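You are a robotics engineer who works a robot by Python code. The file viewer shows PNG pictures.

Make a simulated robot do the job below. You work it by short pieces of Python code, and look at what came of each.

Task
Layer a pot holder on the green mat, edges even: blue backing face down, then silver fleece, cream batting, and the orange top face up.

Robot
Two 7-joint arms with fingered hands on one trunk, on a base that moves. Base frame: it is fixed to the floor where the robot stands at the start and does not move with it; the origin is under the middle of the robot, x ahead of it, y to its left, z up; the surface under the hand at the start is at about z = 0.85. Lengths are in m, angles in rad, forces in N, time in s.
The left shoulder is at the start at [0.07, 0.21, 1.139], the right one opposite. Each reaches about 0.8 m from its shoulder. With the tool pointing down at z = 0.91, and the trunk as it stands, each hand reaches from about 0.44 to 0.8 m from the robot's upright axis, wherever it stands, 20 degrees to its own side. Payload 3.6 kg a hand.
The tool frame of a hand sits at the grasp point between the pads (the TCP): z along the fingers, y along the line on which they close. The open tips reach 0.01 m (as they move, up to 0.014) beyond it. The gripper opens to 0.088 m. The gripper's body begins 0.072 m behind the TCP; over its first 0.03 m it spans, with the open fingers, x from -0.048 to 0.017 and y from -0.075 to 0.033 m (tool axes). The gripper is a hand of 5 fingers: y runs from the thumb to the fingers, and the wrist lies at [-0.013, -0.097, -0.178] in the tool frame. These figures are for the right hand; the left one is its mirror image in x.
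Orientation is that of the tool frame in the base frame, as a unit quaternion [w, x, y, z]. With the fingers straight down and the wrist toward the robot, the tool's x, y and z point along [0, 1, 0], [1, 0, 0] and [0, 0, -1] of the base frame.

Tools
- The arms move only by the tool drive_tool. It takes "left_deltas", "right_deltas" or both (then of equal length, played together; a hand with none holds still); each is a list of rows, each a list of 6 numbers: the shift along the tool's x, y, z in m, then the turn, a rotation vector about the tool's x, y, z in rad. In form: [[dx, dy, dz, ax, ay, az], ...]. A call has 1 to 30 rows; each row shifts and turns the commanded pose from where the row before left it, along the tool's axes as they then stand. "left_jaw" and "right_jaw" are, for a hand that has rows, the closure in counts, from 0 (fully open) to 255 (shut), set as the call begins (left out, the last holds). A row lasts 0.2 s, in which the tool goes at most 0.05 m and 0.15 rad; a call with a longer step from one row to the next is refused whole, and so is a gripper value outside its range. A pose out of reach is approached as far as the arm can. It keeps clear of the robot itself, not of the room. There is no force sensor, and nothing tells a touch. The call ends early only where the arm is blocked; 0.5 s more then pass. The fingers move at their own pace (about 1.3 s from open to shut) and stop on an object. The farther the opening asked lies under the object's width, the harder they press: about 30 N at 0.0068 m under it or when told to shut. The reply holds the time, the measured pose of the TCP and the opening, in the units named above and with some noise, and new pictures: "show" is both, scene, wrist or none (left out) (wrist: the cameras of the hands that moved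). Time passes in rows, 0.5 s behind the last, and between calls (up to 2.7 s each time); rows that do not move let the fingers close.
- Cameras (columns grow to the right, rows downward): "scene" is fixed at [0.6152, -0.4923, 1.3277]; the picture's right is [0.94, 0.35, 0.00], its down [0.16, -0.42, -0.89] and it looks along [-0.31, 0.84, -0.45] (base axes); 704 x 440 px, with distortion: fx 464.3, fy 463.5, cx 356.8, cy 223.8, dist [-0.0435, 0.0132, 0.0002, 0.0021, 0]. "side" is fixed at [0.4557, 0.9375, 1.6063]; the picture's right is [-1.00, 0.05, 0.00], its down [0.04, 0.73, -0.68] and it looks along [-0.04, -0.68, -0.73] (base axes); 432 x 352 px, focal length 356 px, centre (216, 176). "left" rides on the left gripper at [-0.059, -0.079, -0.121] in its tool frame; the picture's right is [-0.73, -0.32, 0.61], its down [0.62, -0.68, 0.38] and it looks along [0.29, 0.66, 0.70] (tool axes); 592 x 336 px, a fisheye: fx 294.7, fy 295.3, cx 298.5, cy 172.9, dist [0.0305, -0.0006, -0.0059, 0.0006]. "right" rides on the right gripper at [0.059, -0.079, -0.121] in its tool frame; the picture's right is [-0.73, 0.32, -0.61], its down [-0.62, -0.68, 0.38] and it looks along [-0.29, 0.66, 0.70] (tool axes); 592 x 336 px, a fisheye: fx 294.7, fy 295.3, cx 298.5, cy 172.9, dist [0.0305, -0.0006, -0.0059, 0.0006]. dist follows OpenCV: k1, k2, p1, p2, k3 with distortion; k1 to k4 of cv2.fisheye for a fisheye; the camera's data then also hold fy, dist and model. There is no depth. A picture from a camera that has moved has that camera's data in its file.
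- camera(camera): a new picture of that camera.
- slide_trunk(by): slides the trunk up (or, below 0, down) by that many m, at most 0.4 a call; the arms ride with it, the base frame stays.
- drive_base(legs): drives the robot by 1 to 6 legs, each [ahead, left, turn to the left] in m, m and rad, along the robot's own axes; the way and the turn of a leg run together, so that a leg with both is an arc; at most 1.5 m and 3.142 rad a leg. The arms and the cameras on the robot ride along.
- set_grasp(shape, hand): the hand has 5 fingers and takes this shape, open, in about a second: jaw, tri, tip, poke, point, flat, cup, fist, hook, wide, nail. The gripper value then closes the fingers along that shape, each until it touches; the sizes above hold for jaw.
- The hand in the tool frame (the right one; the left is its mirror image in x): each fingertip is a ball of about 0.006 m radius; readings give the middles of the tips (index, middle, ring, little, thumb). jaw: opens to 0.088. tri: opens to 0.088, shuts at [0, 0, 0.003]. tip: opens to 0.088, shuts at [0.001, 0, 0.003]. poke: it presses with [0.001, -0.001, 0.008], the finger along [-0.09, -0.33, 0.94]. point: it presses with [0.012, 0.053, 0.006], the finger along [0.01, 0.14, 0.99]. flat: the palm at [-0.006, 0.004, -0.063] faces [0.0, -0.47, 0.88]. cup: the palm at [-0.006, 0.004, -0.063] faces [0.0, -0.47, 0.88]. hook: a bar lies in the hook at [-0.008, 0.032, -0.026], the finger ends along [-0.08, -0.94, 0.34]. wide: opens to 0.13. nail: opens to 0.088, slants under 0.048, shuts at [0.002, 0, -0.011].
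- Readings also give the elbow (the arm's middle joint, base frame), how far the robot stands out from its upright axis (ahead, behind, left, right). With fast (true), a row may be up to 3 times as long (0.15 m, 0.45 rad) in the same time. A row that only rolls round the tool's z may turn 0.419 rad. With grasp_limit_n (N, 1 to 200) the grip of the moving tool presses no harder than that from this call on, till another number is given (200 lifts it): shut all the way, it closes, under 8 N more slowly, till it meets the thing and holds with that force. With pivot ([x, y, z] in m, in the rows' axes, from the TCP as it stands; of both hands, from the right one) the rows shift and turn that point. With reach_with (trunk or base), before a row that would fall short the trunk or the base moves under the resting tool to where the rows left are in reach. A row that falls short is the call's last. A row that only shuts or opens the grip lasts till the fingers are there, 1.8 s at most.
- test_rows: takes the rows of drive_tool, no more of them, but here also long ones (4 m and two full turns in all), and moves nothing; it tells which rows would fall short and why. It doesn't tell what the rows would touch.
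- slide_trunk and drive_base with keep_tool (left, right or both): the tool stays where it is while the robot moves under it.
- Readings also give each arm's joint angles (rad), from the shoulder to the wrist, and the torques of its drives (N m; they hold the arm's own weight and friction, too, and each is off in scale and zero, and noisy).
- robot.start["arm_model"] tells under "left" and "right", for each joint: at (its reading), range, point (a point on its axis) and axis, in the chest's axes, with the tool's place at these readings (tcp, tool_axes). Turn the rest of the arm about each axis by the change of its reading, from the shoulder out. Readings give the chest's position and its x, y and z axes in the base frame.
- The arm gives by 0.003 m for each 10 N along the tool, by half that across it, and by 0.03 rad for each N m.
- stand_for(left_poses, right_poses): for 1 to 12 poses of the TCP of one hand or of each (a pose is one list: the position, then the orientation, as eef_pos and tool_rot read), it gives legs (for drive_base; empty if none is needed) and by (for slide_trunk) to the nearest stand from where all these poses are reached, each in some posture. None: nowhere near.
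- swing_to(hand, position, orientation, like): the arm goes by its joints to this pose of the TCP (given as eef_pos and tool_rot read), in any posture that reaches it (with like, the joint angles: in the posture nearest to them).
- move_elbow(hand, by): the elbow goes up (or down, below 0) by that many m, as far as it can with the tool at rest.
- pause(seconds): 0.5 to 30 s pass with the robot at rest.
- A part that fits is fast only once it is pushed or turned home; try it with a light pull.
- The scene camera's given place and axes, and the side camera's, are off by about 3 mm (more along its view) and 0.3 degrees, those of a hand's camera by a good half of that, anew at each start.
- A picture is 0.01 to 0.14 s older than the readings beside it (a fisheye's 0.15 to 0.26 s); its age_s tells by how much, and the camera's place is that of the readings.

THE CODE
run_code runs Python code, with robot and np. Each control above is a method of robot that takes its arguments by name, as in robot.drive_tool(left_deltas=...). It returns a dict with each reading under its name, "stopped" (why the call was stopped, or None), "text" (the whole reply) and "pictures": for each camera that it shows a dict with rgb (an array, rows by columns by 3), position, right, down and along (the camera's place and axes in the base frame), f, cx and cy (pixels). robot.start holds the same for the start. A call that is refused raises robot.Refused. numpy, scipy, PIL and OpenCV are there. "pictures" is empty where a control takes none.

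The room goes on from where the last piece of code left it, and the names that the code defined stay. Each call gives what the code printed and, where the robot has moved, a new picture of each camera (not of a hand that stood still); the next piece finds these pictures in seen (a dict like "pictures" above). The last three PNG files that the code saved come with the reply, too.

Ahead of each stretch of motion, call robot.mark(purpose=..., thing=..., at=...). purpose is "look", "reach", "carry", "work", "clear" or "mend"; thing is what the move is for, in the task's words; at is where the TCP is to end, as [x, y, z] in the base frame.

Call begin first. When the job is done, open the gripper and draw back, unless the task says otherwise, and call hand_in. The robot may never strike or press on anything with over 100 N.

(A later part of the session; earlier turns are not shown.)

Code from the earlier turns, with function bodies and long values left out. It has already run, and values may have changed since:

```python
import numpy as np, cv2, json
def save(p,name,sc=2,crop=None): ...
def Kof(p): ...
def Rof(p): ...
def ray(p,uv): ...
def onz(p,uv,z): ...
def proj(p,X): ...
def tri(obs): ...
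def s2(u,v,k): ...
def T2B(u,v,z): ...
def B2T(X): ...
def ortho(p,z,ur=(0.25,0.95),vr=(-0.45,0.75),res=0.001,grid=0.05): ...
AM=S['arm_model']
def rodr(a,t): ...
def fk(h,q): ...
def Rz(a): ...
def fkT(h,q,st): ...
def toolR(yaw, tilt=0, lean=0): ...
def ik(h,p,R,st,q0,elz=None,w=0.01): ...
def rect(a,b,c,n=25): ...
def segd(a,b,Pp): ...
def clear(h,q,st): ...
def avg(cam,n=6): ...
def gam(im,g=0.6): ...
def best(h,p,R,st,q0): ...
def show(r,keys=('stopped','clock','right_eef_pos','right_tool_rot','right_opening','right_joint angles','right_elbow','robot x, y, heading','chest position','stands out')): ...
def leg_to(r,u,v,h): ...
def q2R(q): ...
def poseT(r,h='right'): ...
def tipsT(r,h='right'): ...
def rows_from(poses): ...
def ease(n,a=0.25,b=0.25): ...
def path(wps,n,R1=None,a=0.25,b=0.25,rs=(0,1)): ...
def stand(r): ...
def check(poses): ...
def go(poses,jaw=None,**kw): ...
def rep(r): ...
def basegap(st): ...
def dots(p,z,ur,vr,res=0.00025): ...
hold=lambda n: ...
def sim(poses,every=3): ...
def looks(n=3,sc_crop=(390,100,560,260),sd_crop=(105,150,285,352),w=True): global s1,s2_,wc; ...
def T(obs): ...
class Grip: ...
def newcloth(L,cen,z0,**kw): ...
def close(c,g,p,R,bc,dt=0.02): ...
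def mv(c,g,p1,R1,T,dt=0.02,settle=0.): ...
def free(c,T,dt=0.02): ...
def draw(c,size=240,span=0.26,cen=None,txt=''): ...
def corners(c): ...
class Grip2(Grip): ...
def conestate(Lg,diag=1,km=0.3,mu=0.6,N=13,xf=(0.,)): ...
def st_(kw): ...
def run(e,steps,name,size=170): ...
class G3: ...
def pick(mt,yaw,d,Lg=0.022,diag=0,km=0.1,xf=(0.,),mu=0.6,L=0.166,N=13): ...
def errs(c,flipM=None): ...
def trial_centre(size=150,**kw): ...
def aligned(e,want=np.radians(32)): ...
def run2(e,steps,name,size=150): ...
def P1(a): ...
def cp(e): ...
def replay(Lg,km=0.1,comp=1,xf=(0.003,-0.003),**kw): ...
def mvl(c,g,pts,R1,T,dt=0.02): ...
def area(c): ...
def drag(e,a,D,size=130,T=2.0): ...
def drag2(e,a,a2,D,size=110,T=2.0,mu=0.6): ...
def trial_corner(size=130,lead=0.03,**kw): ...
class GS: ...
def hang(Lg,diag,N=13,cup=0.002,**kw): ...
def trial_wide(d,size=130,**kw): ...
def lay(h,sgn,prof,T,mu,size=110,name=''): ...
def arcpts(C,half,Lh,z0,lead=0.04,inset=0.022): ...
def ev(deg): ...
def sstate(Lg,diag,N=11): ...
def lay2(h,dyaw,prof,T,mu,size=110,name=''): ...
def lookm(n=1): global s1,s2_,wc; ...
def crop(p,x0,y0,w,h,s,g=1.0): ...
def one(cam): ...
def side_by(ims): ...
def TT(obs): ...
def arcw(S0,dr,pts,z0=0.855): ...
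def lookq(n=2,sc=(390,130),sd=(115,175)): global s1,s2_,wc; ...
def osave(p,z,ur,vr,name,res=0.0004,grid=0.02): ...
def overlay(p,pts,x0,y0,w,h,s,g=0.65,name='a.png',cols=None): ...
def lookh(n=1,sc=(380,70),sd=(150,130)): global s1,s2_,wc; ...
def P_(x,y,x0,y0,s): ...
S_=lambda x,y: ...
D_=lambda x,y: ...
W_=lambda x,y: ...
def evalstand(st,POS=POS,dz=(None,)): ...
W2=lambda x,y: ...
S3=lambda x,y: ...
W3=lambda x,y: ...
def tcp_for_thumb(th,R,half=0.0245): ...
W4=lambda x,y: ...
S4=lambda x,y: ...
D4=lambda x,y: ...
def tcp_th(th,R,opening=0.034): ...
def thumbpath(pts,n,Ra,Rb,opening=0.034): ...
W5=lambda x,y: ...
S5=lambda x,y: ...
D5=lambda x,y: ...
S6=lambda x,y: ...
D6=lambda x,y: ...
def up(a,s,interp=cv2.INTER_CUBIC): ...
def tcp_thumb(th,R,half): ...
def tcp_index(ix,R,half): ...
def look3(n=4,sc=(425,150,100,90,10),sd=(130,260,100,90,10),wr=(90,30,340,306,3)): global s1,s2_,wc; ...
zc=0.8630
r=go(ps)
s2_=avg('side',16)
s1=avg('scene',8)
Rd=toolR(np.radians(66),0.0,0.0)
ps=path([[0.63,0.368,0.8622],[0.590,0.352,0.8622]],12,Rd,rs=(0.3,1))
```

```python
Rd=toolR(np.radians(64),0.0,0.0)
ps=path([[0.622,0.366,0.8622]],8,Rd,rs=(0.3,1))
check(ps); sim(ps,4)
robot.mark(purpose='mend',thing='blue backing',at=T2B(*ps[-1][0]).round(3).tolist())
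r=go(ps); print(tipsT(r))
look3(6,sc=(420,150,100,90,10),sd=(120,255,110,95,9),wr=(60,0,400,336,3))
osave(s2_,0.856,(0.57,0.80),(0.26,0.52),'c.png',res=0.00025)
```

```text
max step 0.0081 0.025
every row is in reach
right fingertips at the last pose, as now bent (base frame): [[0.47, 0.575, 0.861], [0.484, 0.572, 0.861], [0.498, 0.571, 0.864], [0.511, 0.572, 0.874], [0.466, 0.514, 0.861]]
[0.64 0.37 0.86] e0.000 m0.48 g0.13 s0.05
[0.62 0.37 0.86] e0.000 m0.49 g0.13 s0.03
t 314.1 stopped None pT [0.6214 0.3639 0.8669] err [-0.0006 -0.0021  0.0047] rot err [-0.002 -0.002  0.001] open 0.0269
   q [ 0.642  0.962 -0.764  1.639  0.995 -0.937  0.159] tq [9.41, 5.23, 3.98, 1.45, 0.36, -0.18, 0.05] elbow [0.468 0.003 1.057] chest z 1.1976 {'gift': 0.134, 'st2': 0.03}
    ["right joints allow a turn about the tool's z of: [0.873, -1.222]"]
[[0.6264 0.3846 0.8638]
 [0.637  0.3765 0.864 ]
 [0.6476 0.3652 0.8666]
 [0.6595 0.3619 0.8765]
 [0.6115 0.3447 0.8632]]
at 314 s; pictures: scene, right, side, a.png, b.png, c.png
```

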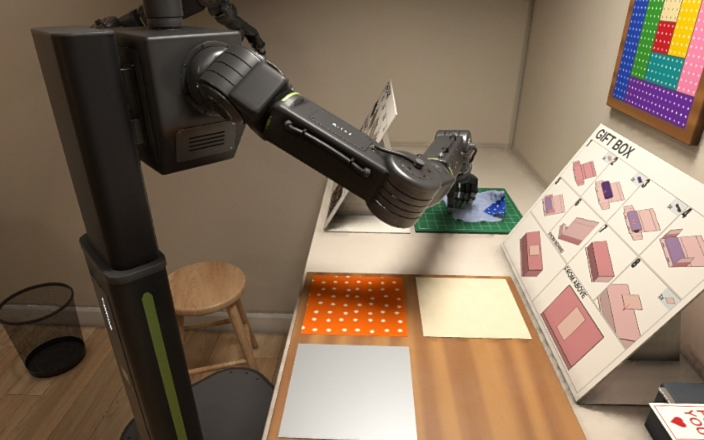

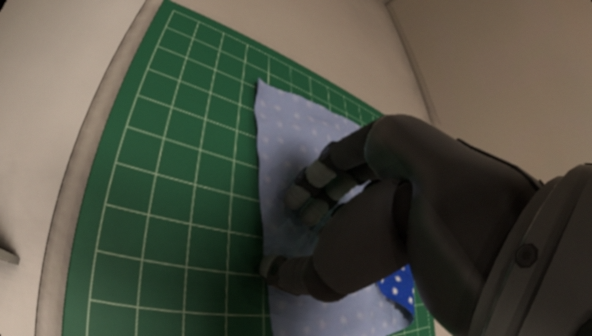

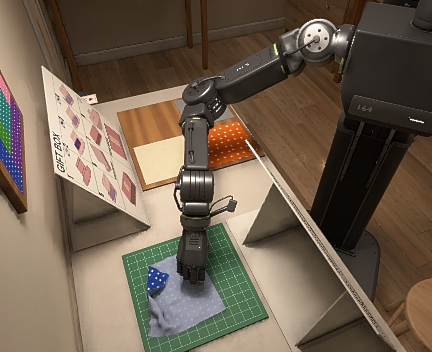

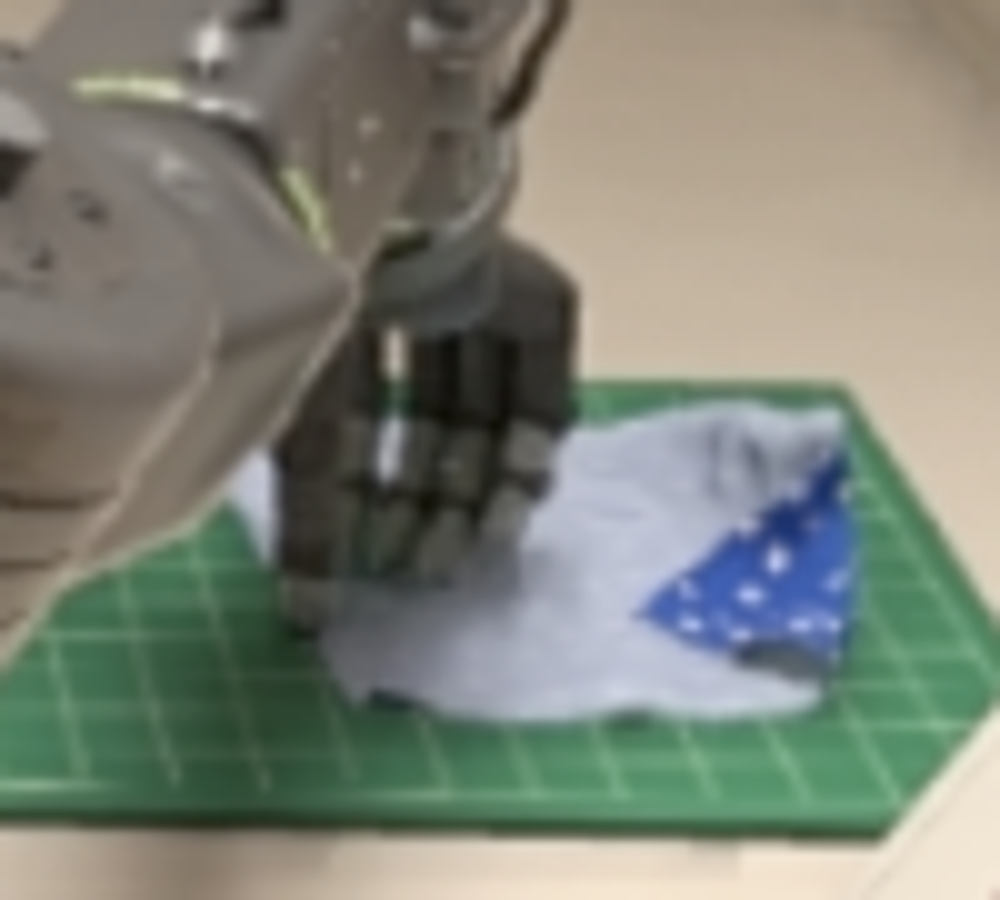

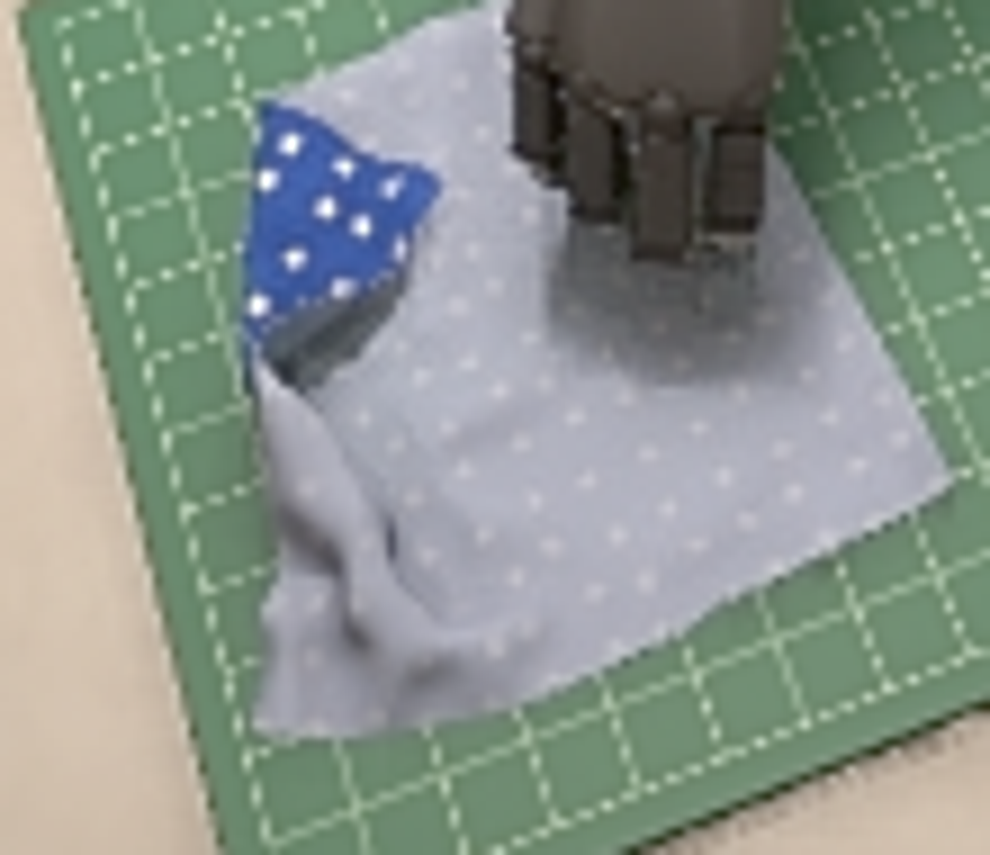

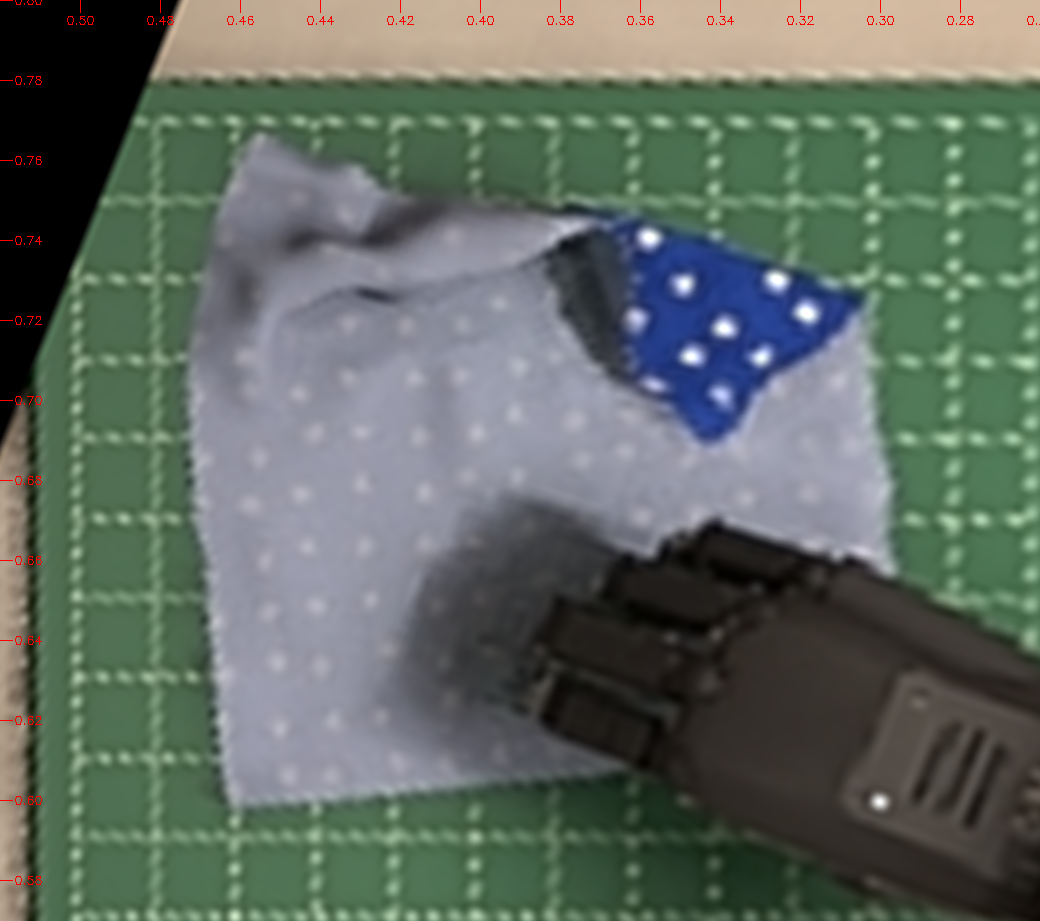

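```python
def epi(pa,qa,pb,poly,n=150):
    poly=np.array(poly,float); L=np.r_[0,np.cumsum(np.linalg.norm(np.diff(poly,axis=0),axis=1))]
    ss=np.linspace(0,L[-1],n); PP=np.stack([np.interp(ss,L,poly[:,i]) for i in range(2)],1)
    res=[tri([(pa,qa),(pb,tuple(q))]) for q in PP]; e=np.array([r_[1][0] for r_ in res]); i=e.argmin()
    return B2T(res[i][0]).round(3),e[i],i
s2_=avg('side',10); s1=avg('scene',10)
poly=[P_(x,y,420,150,10) for x,y in [(635,612),(690,565),(740,530),(800,495),(850,455)]]
for q in [(442,182),(415,235),(400,272),(340,297),(290,320),(255,345)]:
    print(q,epi(s2_,P_(*q,120,255,9),s1,poly))
poly=[P_(x,y,420,150,10) for x,y in [(635,612),(690,640),(730,648),(770,640),(830,660),(835,690)]]
for q in [(442,182),(400,162),(360,155),(310,115),(265,100)]:
    print(q,epi(s2_,P_(*q,120,255,9),s1,poly))
print(np.array(AM['right']['range']).round(2))
crop(s1,478,188,35,38,26,0.7).save('a.png')
```

```text
(442, 182) (array([0.691, 0.346, 0.862]), np.float64(0.0016), np.int64(0))
(415, 235) (array([0.7  , 0.357, 0.861]), np.float64(0.0), np.int64(14))
(400, 272) (array([0.706, 0.365, 0.862]), np.float64(0.0), np.int64(28))
(340, 297) (array([0.722, 0.371, 0.872]), np.float64(0.0), np.int64(73))
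(290, 320) (array([0.734, 0.376, 0.878]), np.float64(0.0001), np.int64(106))
(255, 345) (array([0.743, 0.381, 0.883]), np.float64(0.0001), np.int64(131))
(442, 182) (array([0.691, 0.346, 0.862]), np.float64(0.0016), np.int64(0))
(400, 162) (array([0.698, 0.337, 0.862]), np.float64(0.0), np.int64(21))
(360, 155) (array([0.707, 0.331, 0.861]), np.float64(0.0), np.int64(50))
(310, 115) (array([0.715, 0.319, 0.867]), np.float64(0.0001), np.int64(84))
(265, 100) (array([0.725, 0.311, 0.868]), np.float64(0.0001), np.int64(117))
[[-1.15  2.97]
 [-0.4   2.57]
 [-2.57  2.57]
 [ 0.03  2.51]
 [-2.86  2.86]
 [-1.41  1.41]
 [-3.    3.  ]]
at 314 s; pictures: a.png
```

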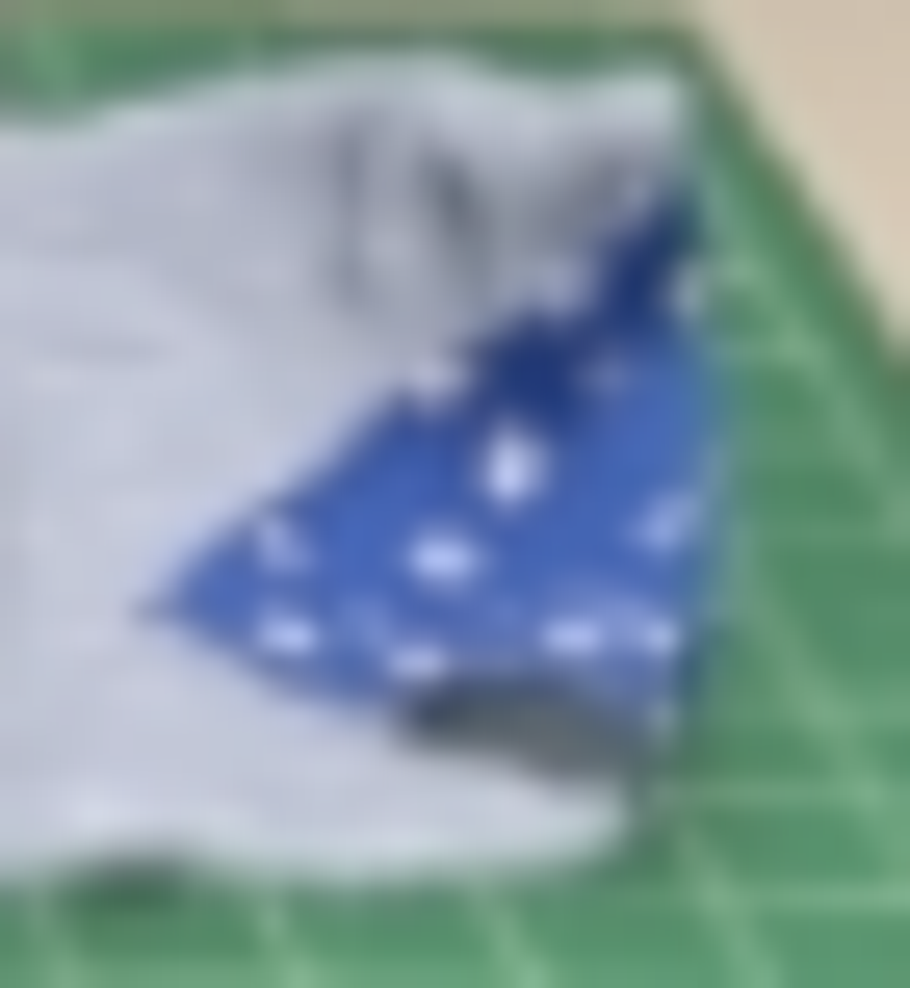

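```python
half=0.0256
for y_ in (0,10,20):
    R=toolR(np.radians(y_),0.45)
    p=tcp_thumb((0.686,0.358,0.8638),R,half)
    ps=path([[0.625,0.366,0.885],[0.67,0.366,0.90],p+[0,0,0.012],p],14,R,rs=(0.2,0.9))
    print(y_,p.round(3)); check(ps); sim(ps,3)
```

```text
0 [0.708 0.358 0.877]
max step 0.0119 0.163
every row is in reach
right fingertips at the last pose, as now bent (base frame): [[0.573, 0.575, 0.885], [0.574, 0.562, 0.884], [0.573, 0.547, 0.885], [0.575, 0.535, 0.895], [0.538, 0.559, 0.867]]
[0.62 0.37 0.88] e0.000 m0.45 g0.14 s0.04
[0.65 0.37 0.9 ] e0.000 m0.40 g0.14 s0.04
[0.68 0.36 0.9 ] e0.000 m0.24 g0.13 s0.03
[0.71 0.36 0.88] e0.000 m0.07 g0.12 s0.01
[0.71 0.36 0.88] e0.000 m0.24 g0.12 s-0.01
10 [0.708 0.362 0.877]
max step 0.0119 0.141
every row is in reach
right fingertips at the last pose, as now bent (base frame): [[0.569, 0.582, 0.885], [0.573, 0.569, 0.884], [0.575, 0.554, 0.885], [0.578, 0.542, 0.894], [0.538, 0.56, 0.867]]
[0.62 0.37 0.88] e0.000 m0.45 g0.14 s0.04
[0.65 0.37 0.9 ] e0.000 m0.43 g0.13 s0.04
[0.68 0.37 0.9 ] e0.000 m0.35 g0.13 s0.04
[0.71 0.36 0.88] e0.000 m0.23 g0.12 s0.02
[0.71 0.36 0.88] e0.000 m0.31 g0.12 s0.01
20 [0.707 0.365 0.877]
max step 0.0117 0.12
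every row is in reach
right fingertips at the last pose, as now bent (base frame): [[0.564, 0.587, 0.886], [0.57, 0.575, 0.884], [0.575, 0.561, 0.885], [0.58, 0.55, 0.895], [0.537, 0.56, 0.867]]
[0.62 0.37 0.88] e0.000 m0.45 g0.14 s0.04
[0.65 0.37 0.9 ] e0.000 m0.47 g0.13 s0.04
[0.68 0.37 0.9 ] e0.000 m0.44 g0.12 s0.05
[0.71 0.37 0.88] e0.000 m0.41 g0.11 s0.04
[0.71 0.37 0.88] e0.000 m0.43 g0.11 s0.03
at 314 s; pictures: scene, side
```

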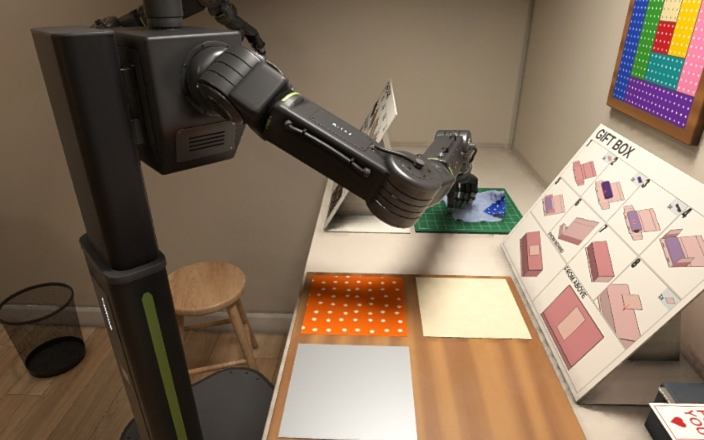

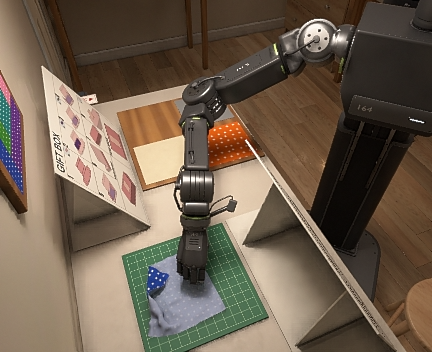

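```python
off=np.array([-0.002,-0.0005,0.001])
Rsc=toolR(np.radians(20),0.5)
p=tcp_thumb((0.684,0.358,0.870),Rsc,half)-off
ps=path([[0.626,0.366,0.886],[0.668,0.368,0.902],p+[-0.004,0,0.008],p],14,Rsc,rs=(0.2,0.9))
robot.mark(purpose='mend',thing='blue backing',at=T2B(*p).round(3).tolist())
r=go(ps[:9],jaw=150)
if clear('right',np.array(r['right_joint angles']),stand(r))['st2']>0.025:
    r=go(ps[9:])
print(tipsT(r))
look3(5,sc=(430,150,100,90,10),sd=(125,245,100,95,10),wr=(130,100,300,236,4))
```

```text
t 316.5 stopped None pT [0.6766 0.3657 0.9044] err [-0.0007 -0.0019  0.0032] rot err [ 0.006 -0.003 -0.003] open 0.0355
   q [ 0.503  0.906 -0.628  1.766  0.236 -0.979  0.922] tq [11.67, 5.69, 6.66, 1.78, -0.39, 0.28, 0.12] elbow [0.453 0.001 1.028] chest z 1.1956 {'gift': 0.129, 'st2': 0.038}
    ["right joints allow a turn about the tool's z of: [1.396, -2.967]"]
t 317.8 stopped None pT [0.7042 0.3648 0.8866] err [-0.0016 -0.001   0.0029] rot err [ 0.001 -0.001 -0.006] open 0.0355
   q [ 0.435  0.763 -0.572  1.66  -0.143 -1.002  1.171] tq [12.45, 5.25, 5.59, 2.14, -0.55, 0.23, 0.1] elbow [0.437 0.023 0.992] chest z 1.1956 {'gift': 0.116, 'st2': 0.026}
    ["right joints allow a turn about the tool's z of: [3.142, -1.047]"]
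[[0.7234 0.3774 0.8956]
 [0.7294 0.3641 0.896 ]
 [0.7329 0.3512 0.8989]
 [0.7333 0.3368 0.9075]
 [0.6854 0.3583 0.8712]]
at 318 s; pictures: scene, right, side, a.png, b.png, c.png
```

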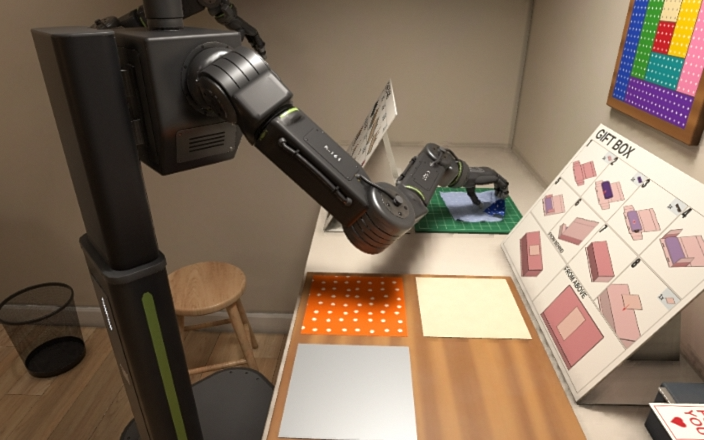

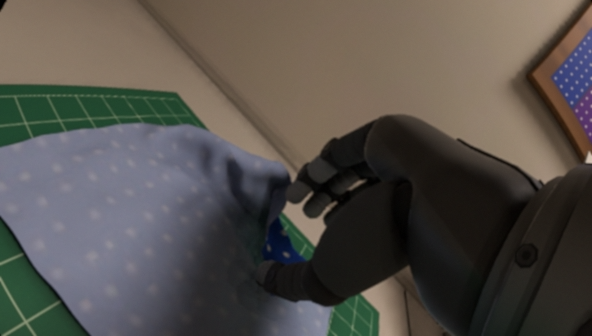

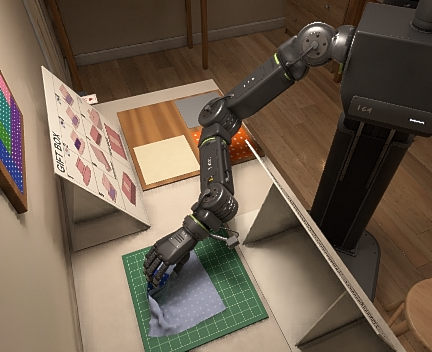

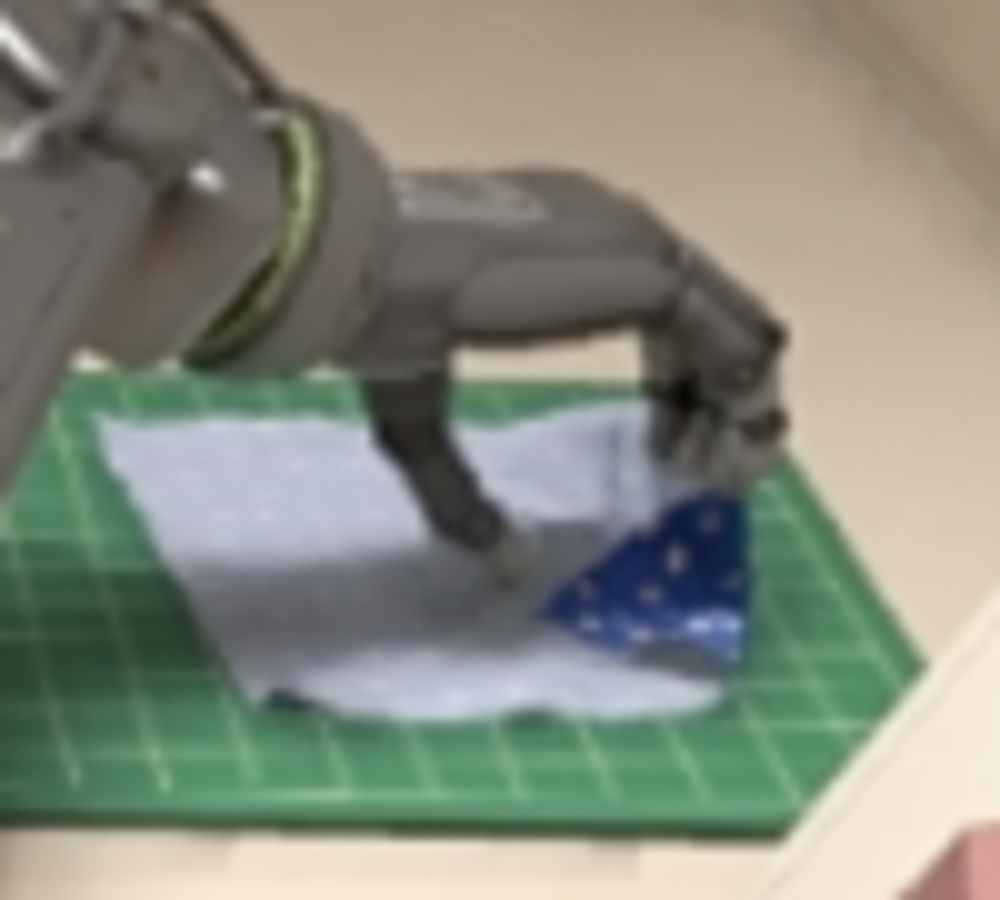

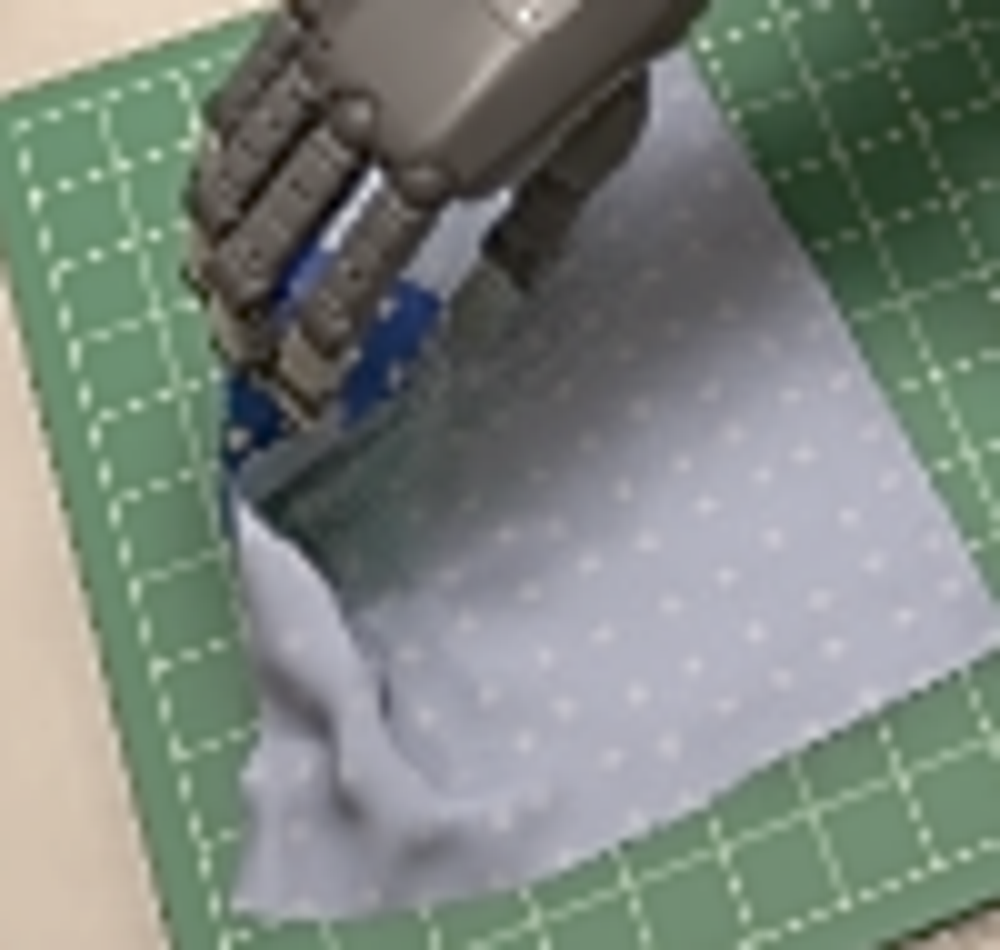

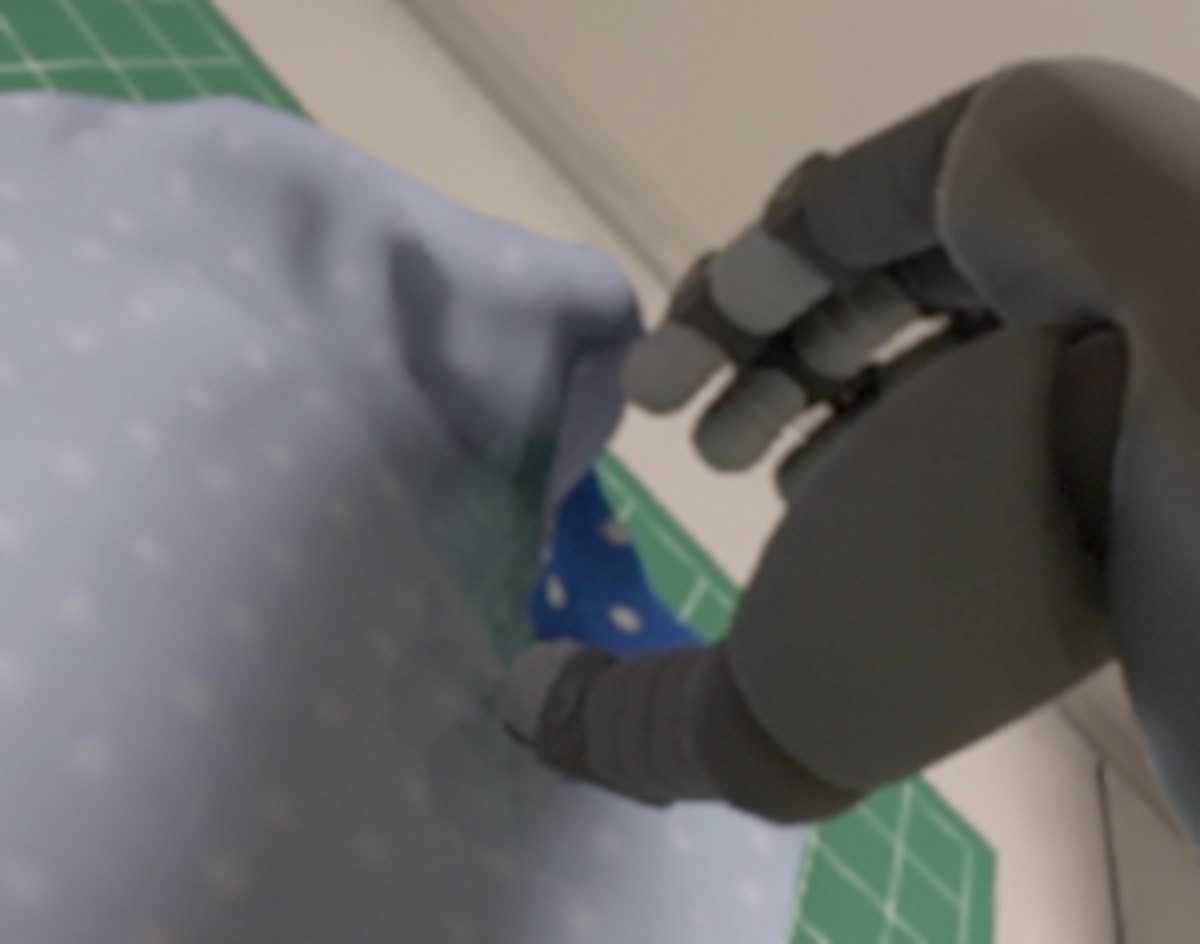

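```python
off=np.array([-0.0008,-0.0003,0.002])
pts=[(0.6865,0.3587,0.8675),(0.6885,0.359,0.8643),(0.692,0.359,0.8636),(0.697,0.3588,0.8635),(0.702,0.3575,0.8642),(0.7065,0.356,0.8675),(0.711,0.3545,0.872),(0.7155,0.353,0.8765),(0.719,0.352,0.880),(0.7205,0.3515,0.8812)]
tls=[0.5,0.48,0.47,0.47,0.48,0.52,0.56,0.6,0.62,0.62]
ps=[]
for q,tl in zip(pts,tls):
    R=toolR(np.radians(20),tl); ps.append((tcp_thumb(q,R,half)-off,R))
check(ps); sim(ps,2)
robot.mark(purpose='mend',thing='blue backing',at=T2B(*ps[-1][0]).round(3).tolist())
r=go(ps); print(tipsT(r))
look3(5,sc=(430,150,100,90,10),sd=(125,245,100,95,10),wr=(130,100,300,236,4))
```

```text
max step 0.0068 0.04
every row is in reach
right fingertips at the last pose, as now bent (base frame): [[0.598, 0.593, 0.909], [0.607, 0.582, 0.909], [0.615, 0.57, 0.913], [0.619, 0.557, 0.921], [0.57, 0.564, 0.881]]
[0.71 0.37 0.88] e0.000 m0.44 g0.11 s0.03
[0.72 0.37 0.88] e0.000 m0.46 g0.11 s0.04
[0.73 0.36 0.88] e0.000 m0.50 g0.10 s0.04
[0.73 0.36 0.89] e0.000 m0.55 g0.10 s0.05
[0.74 0.36 0.9 ] e0.000 m0.56 g0.09 s0.05
t 320.1 stopped None pT [0.738  0.3582 0.8977] err [-0.0013 -0.0002  0.0013] rot err [ 0.002 -0.003 -0.008] open 0.0355
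   q [ 0.429  0.757 -0.536  1.576 -0.279 -0.869  1.234] tq [12.97, 5.49, 5.76, 2.25, -0.52, 0.19, 0.1] elbow [0.435 0.023 0.994] chest z 1.1956 {'gift': 0.096, 'st2': 0.047}
    ["right joints allow a turn about the tool's z of: [3.316, -1.047]"]
[[0.756  0.3705 0.9092]
 [0.7619 0.3571 0.9099]
 [0.7651 0.3441 0.9126]
 [0.7647 0.3294 0.9207]
 [0.7211 0.3523 0.8801]]
at 320 s; pictures: scene, right, side, a.png, b.png, c.png
```

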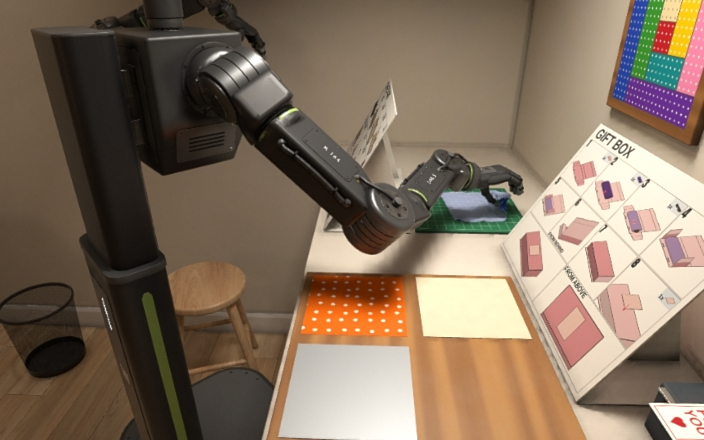

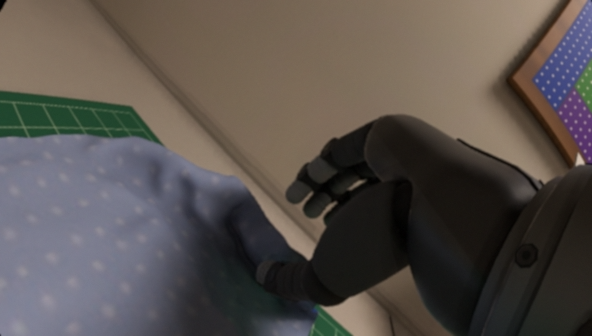

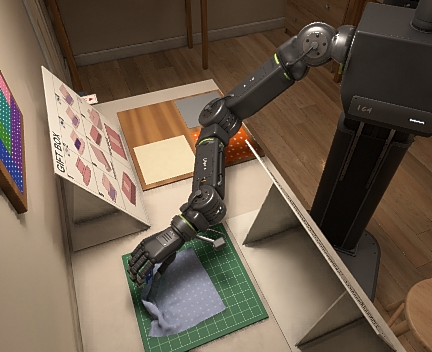

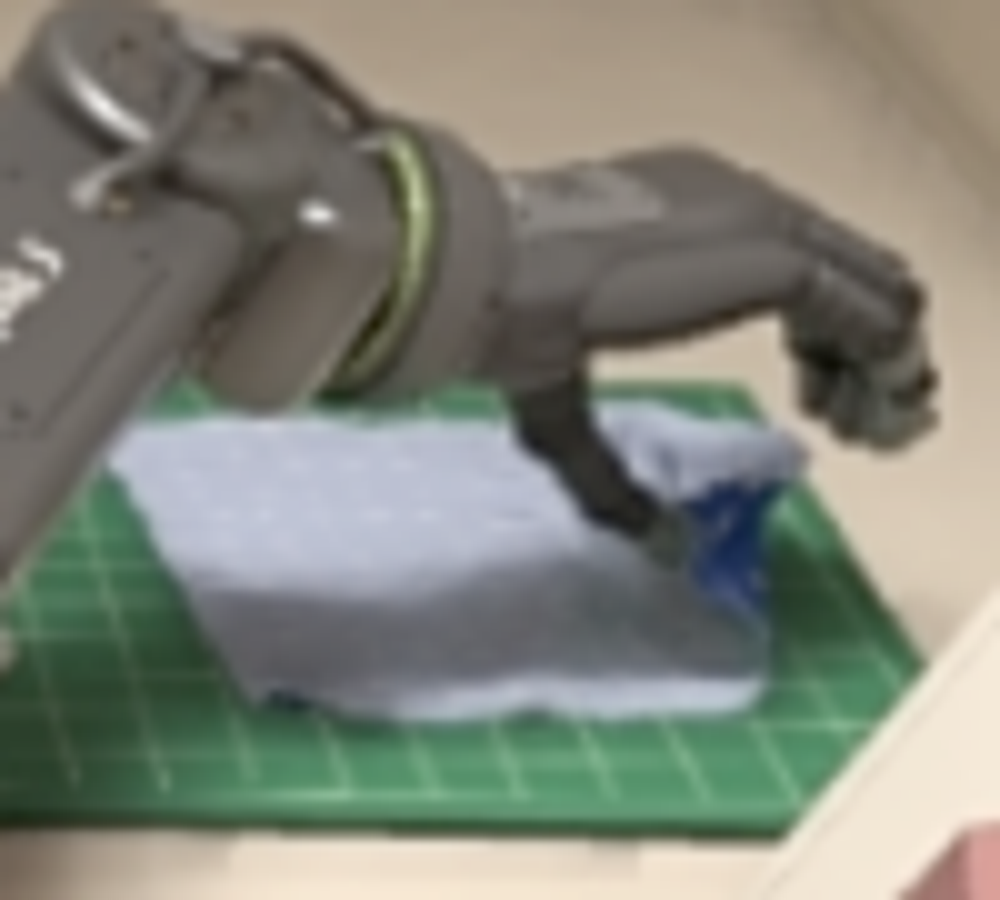

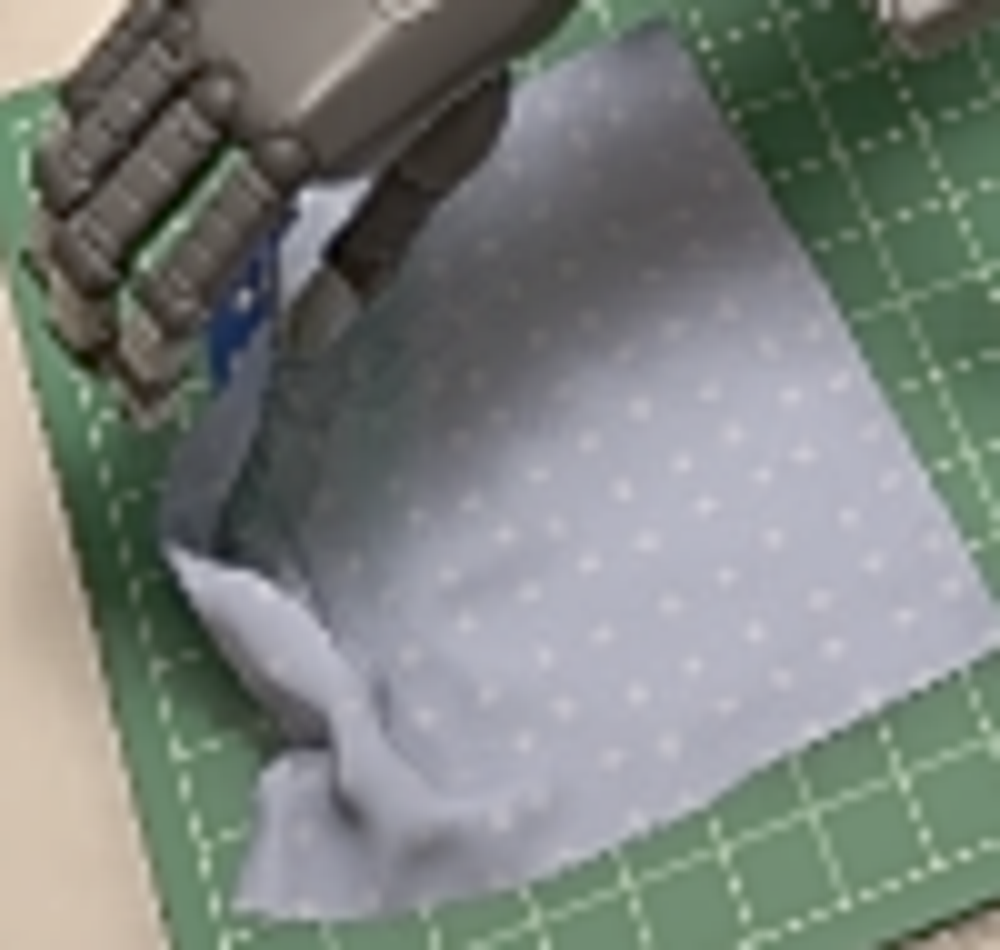

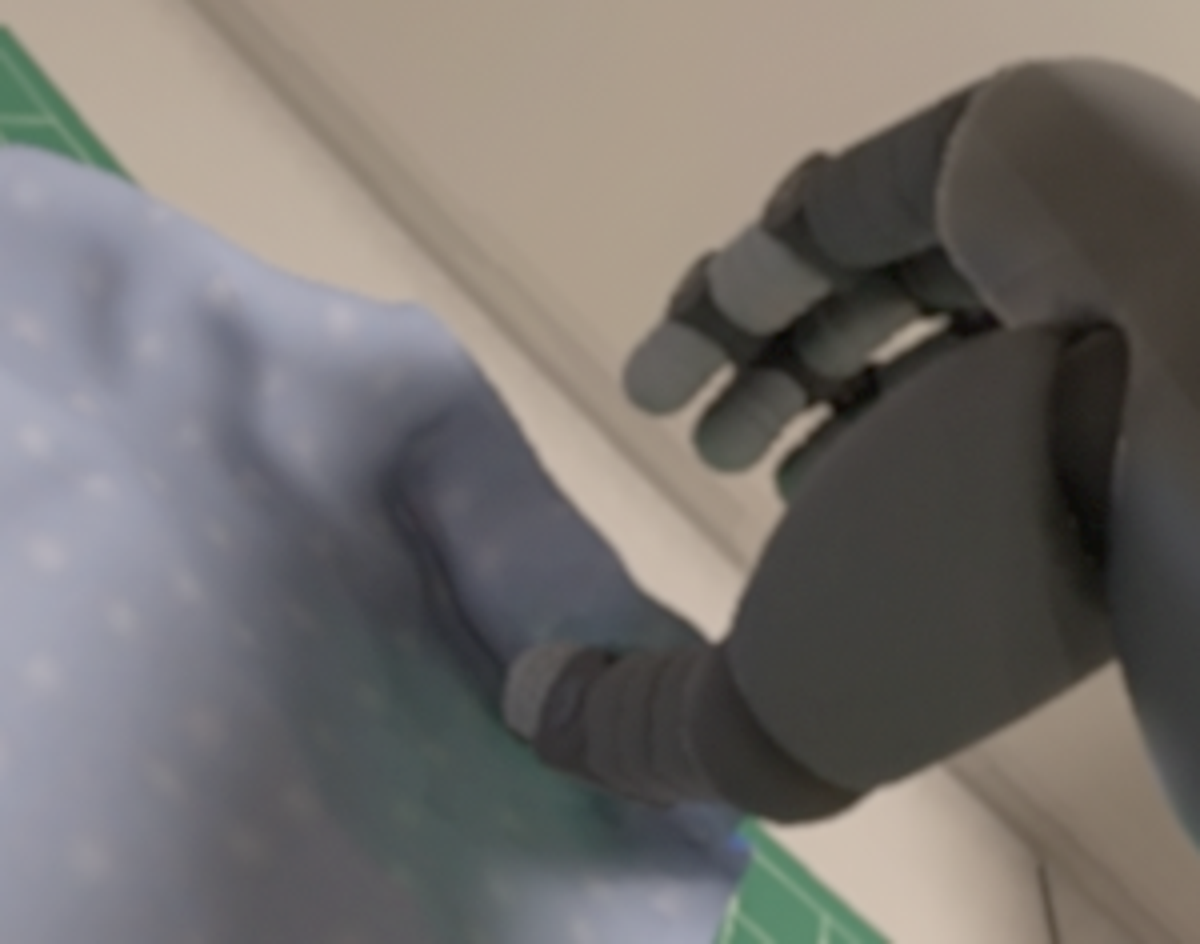

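```python
off=np.array([-0.0008,-0.0003,0.0012])
pts=[(0.724,0.351,0.881),(0.730,0.349,0.8805),(0.737,0.346,0.879),(0.744,0.343,0.876),(0.750,0.340,0.872),(0.755,0.337,0.868),(0.760,0.334,0.865),(0.765,0.331,0.8636),(0.769,0.328,0.8628),(0.770,0.3275,0.862)]
tls=np.linspace(0.62,0.45,len(pts))
ps=[]
for q,tl in zip(pts,tls):
    R=toolR(np.radians(20),tl); ps.append((tcp_thumb(q,R,half)-off,R))
check(ps); sim(ps,3)
robot.mark(purpose='mend',thing='blue backing',at=T2B(*ps[-1][0]).round(3).tolist())
r=go(ps); print(tipsT(r))
look3(5,sc=(430,150,100,90,10),sd=(115,245,110,100,9),wr=(30,60,400,276,3))
```

```text
max step 0.0085 0.019
every row is in reach
right fingertips at the last pose, as now bent (base frame): [[0.656, 0.589, 0.884], [0.665, 0.578, 0.884], [0.673, 0.567, 0.887], [0.678, 0.554, 0.897], [0.625, 0.557, 0.863]]
[0.76 0.35 0.89] e0.000 m0.60 g0.08 s0.07
[0.78 0.34 0.88] e0.000 m0.65 g0.07 s0.09
[0.79 0.34 0.88] e0.000 m0.69 g0.06 s0.11
[0.79 0.34 0.87] e0.000 m0.68 g0.06 s0.11
t 322.7 stopped None pT [0.7894 0.3353 0.8775] err [-0.0019  0.      0.003 ] rot err [-0.002 -0.003 -0.007] open 0.0355
   q [ 0.585  0.789 -0.586  1.318  0.058 -0.754  1.023] tq [13.64, 6.97, 5.5, 1.71, -0.3, 0.09, 0.02] elbow [0.457 0.036 1.017] chest z 1.1956 {'gift': 0.055, 'st2': 0.104}
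    ["right joints allow a turn about the tool's z of: [1.745, -0.524]"]
[[0.8089 0.3481 0.8854]
 [0.8149 0.3348 0.8859]
 [0.8185 0.322  0.8888]
 [0.8194 0.3077 0.8976]
 [0.7699 0.3286 0.8631]]
at 323 s; pictures: scene, right, side, a.png, b.png, c.png
```

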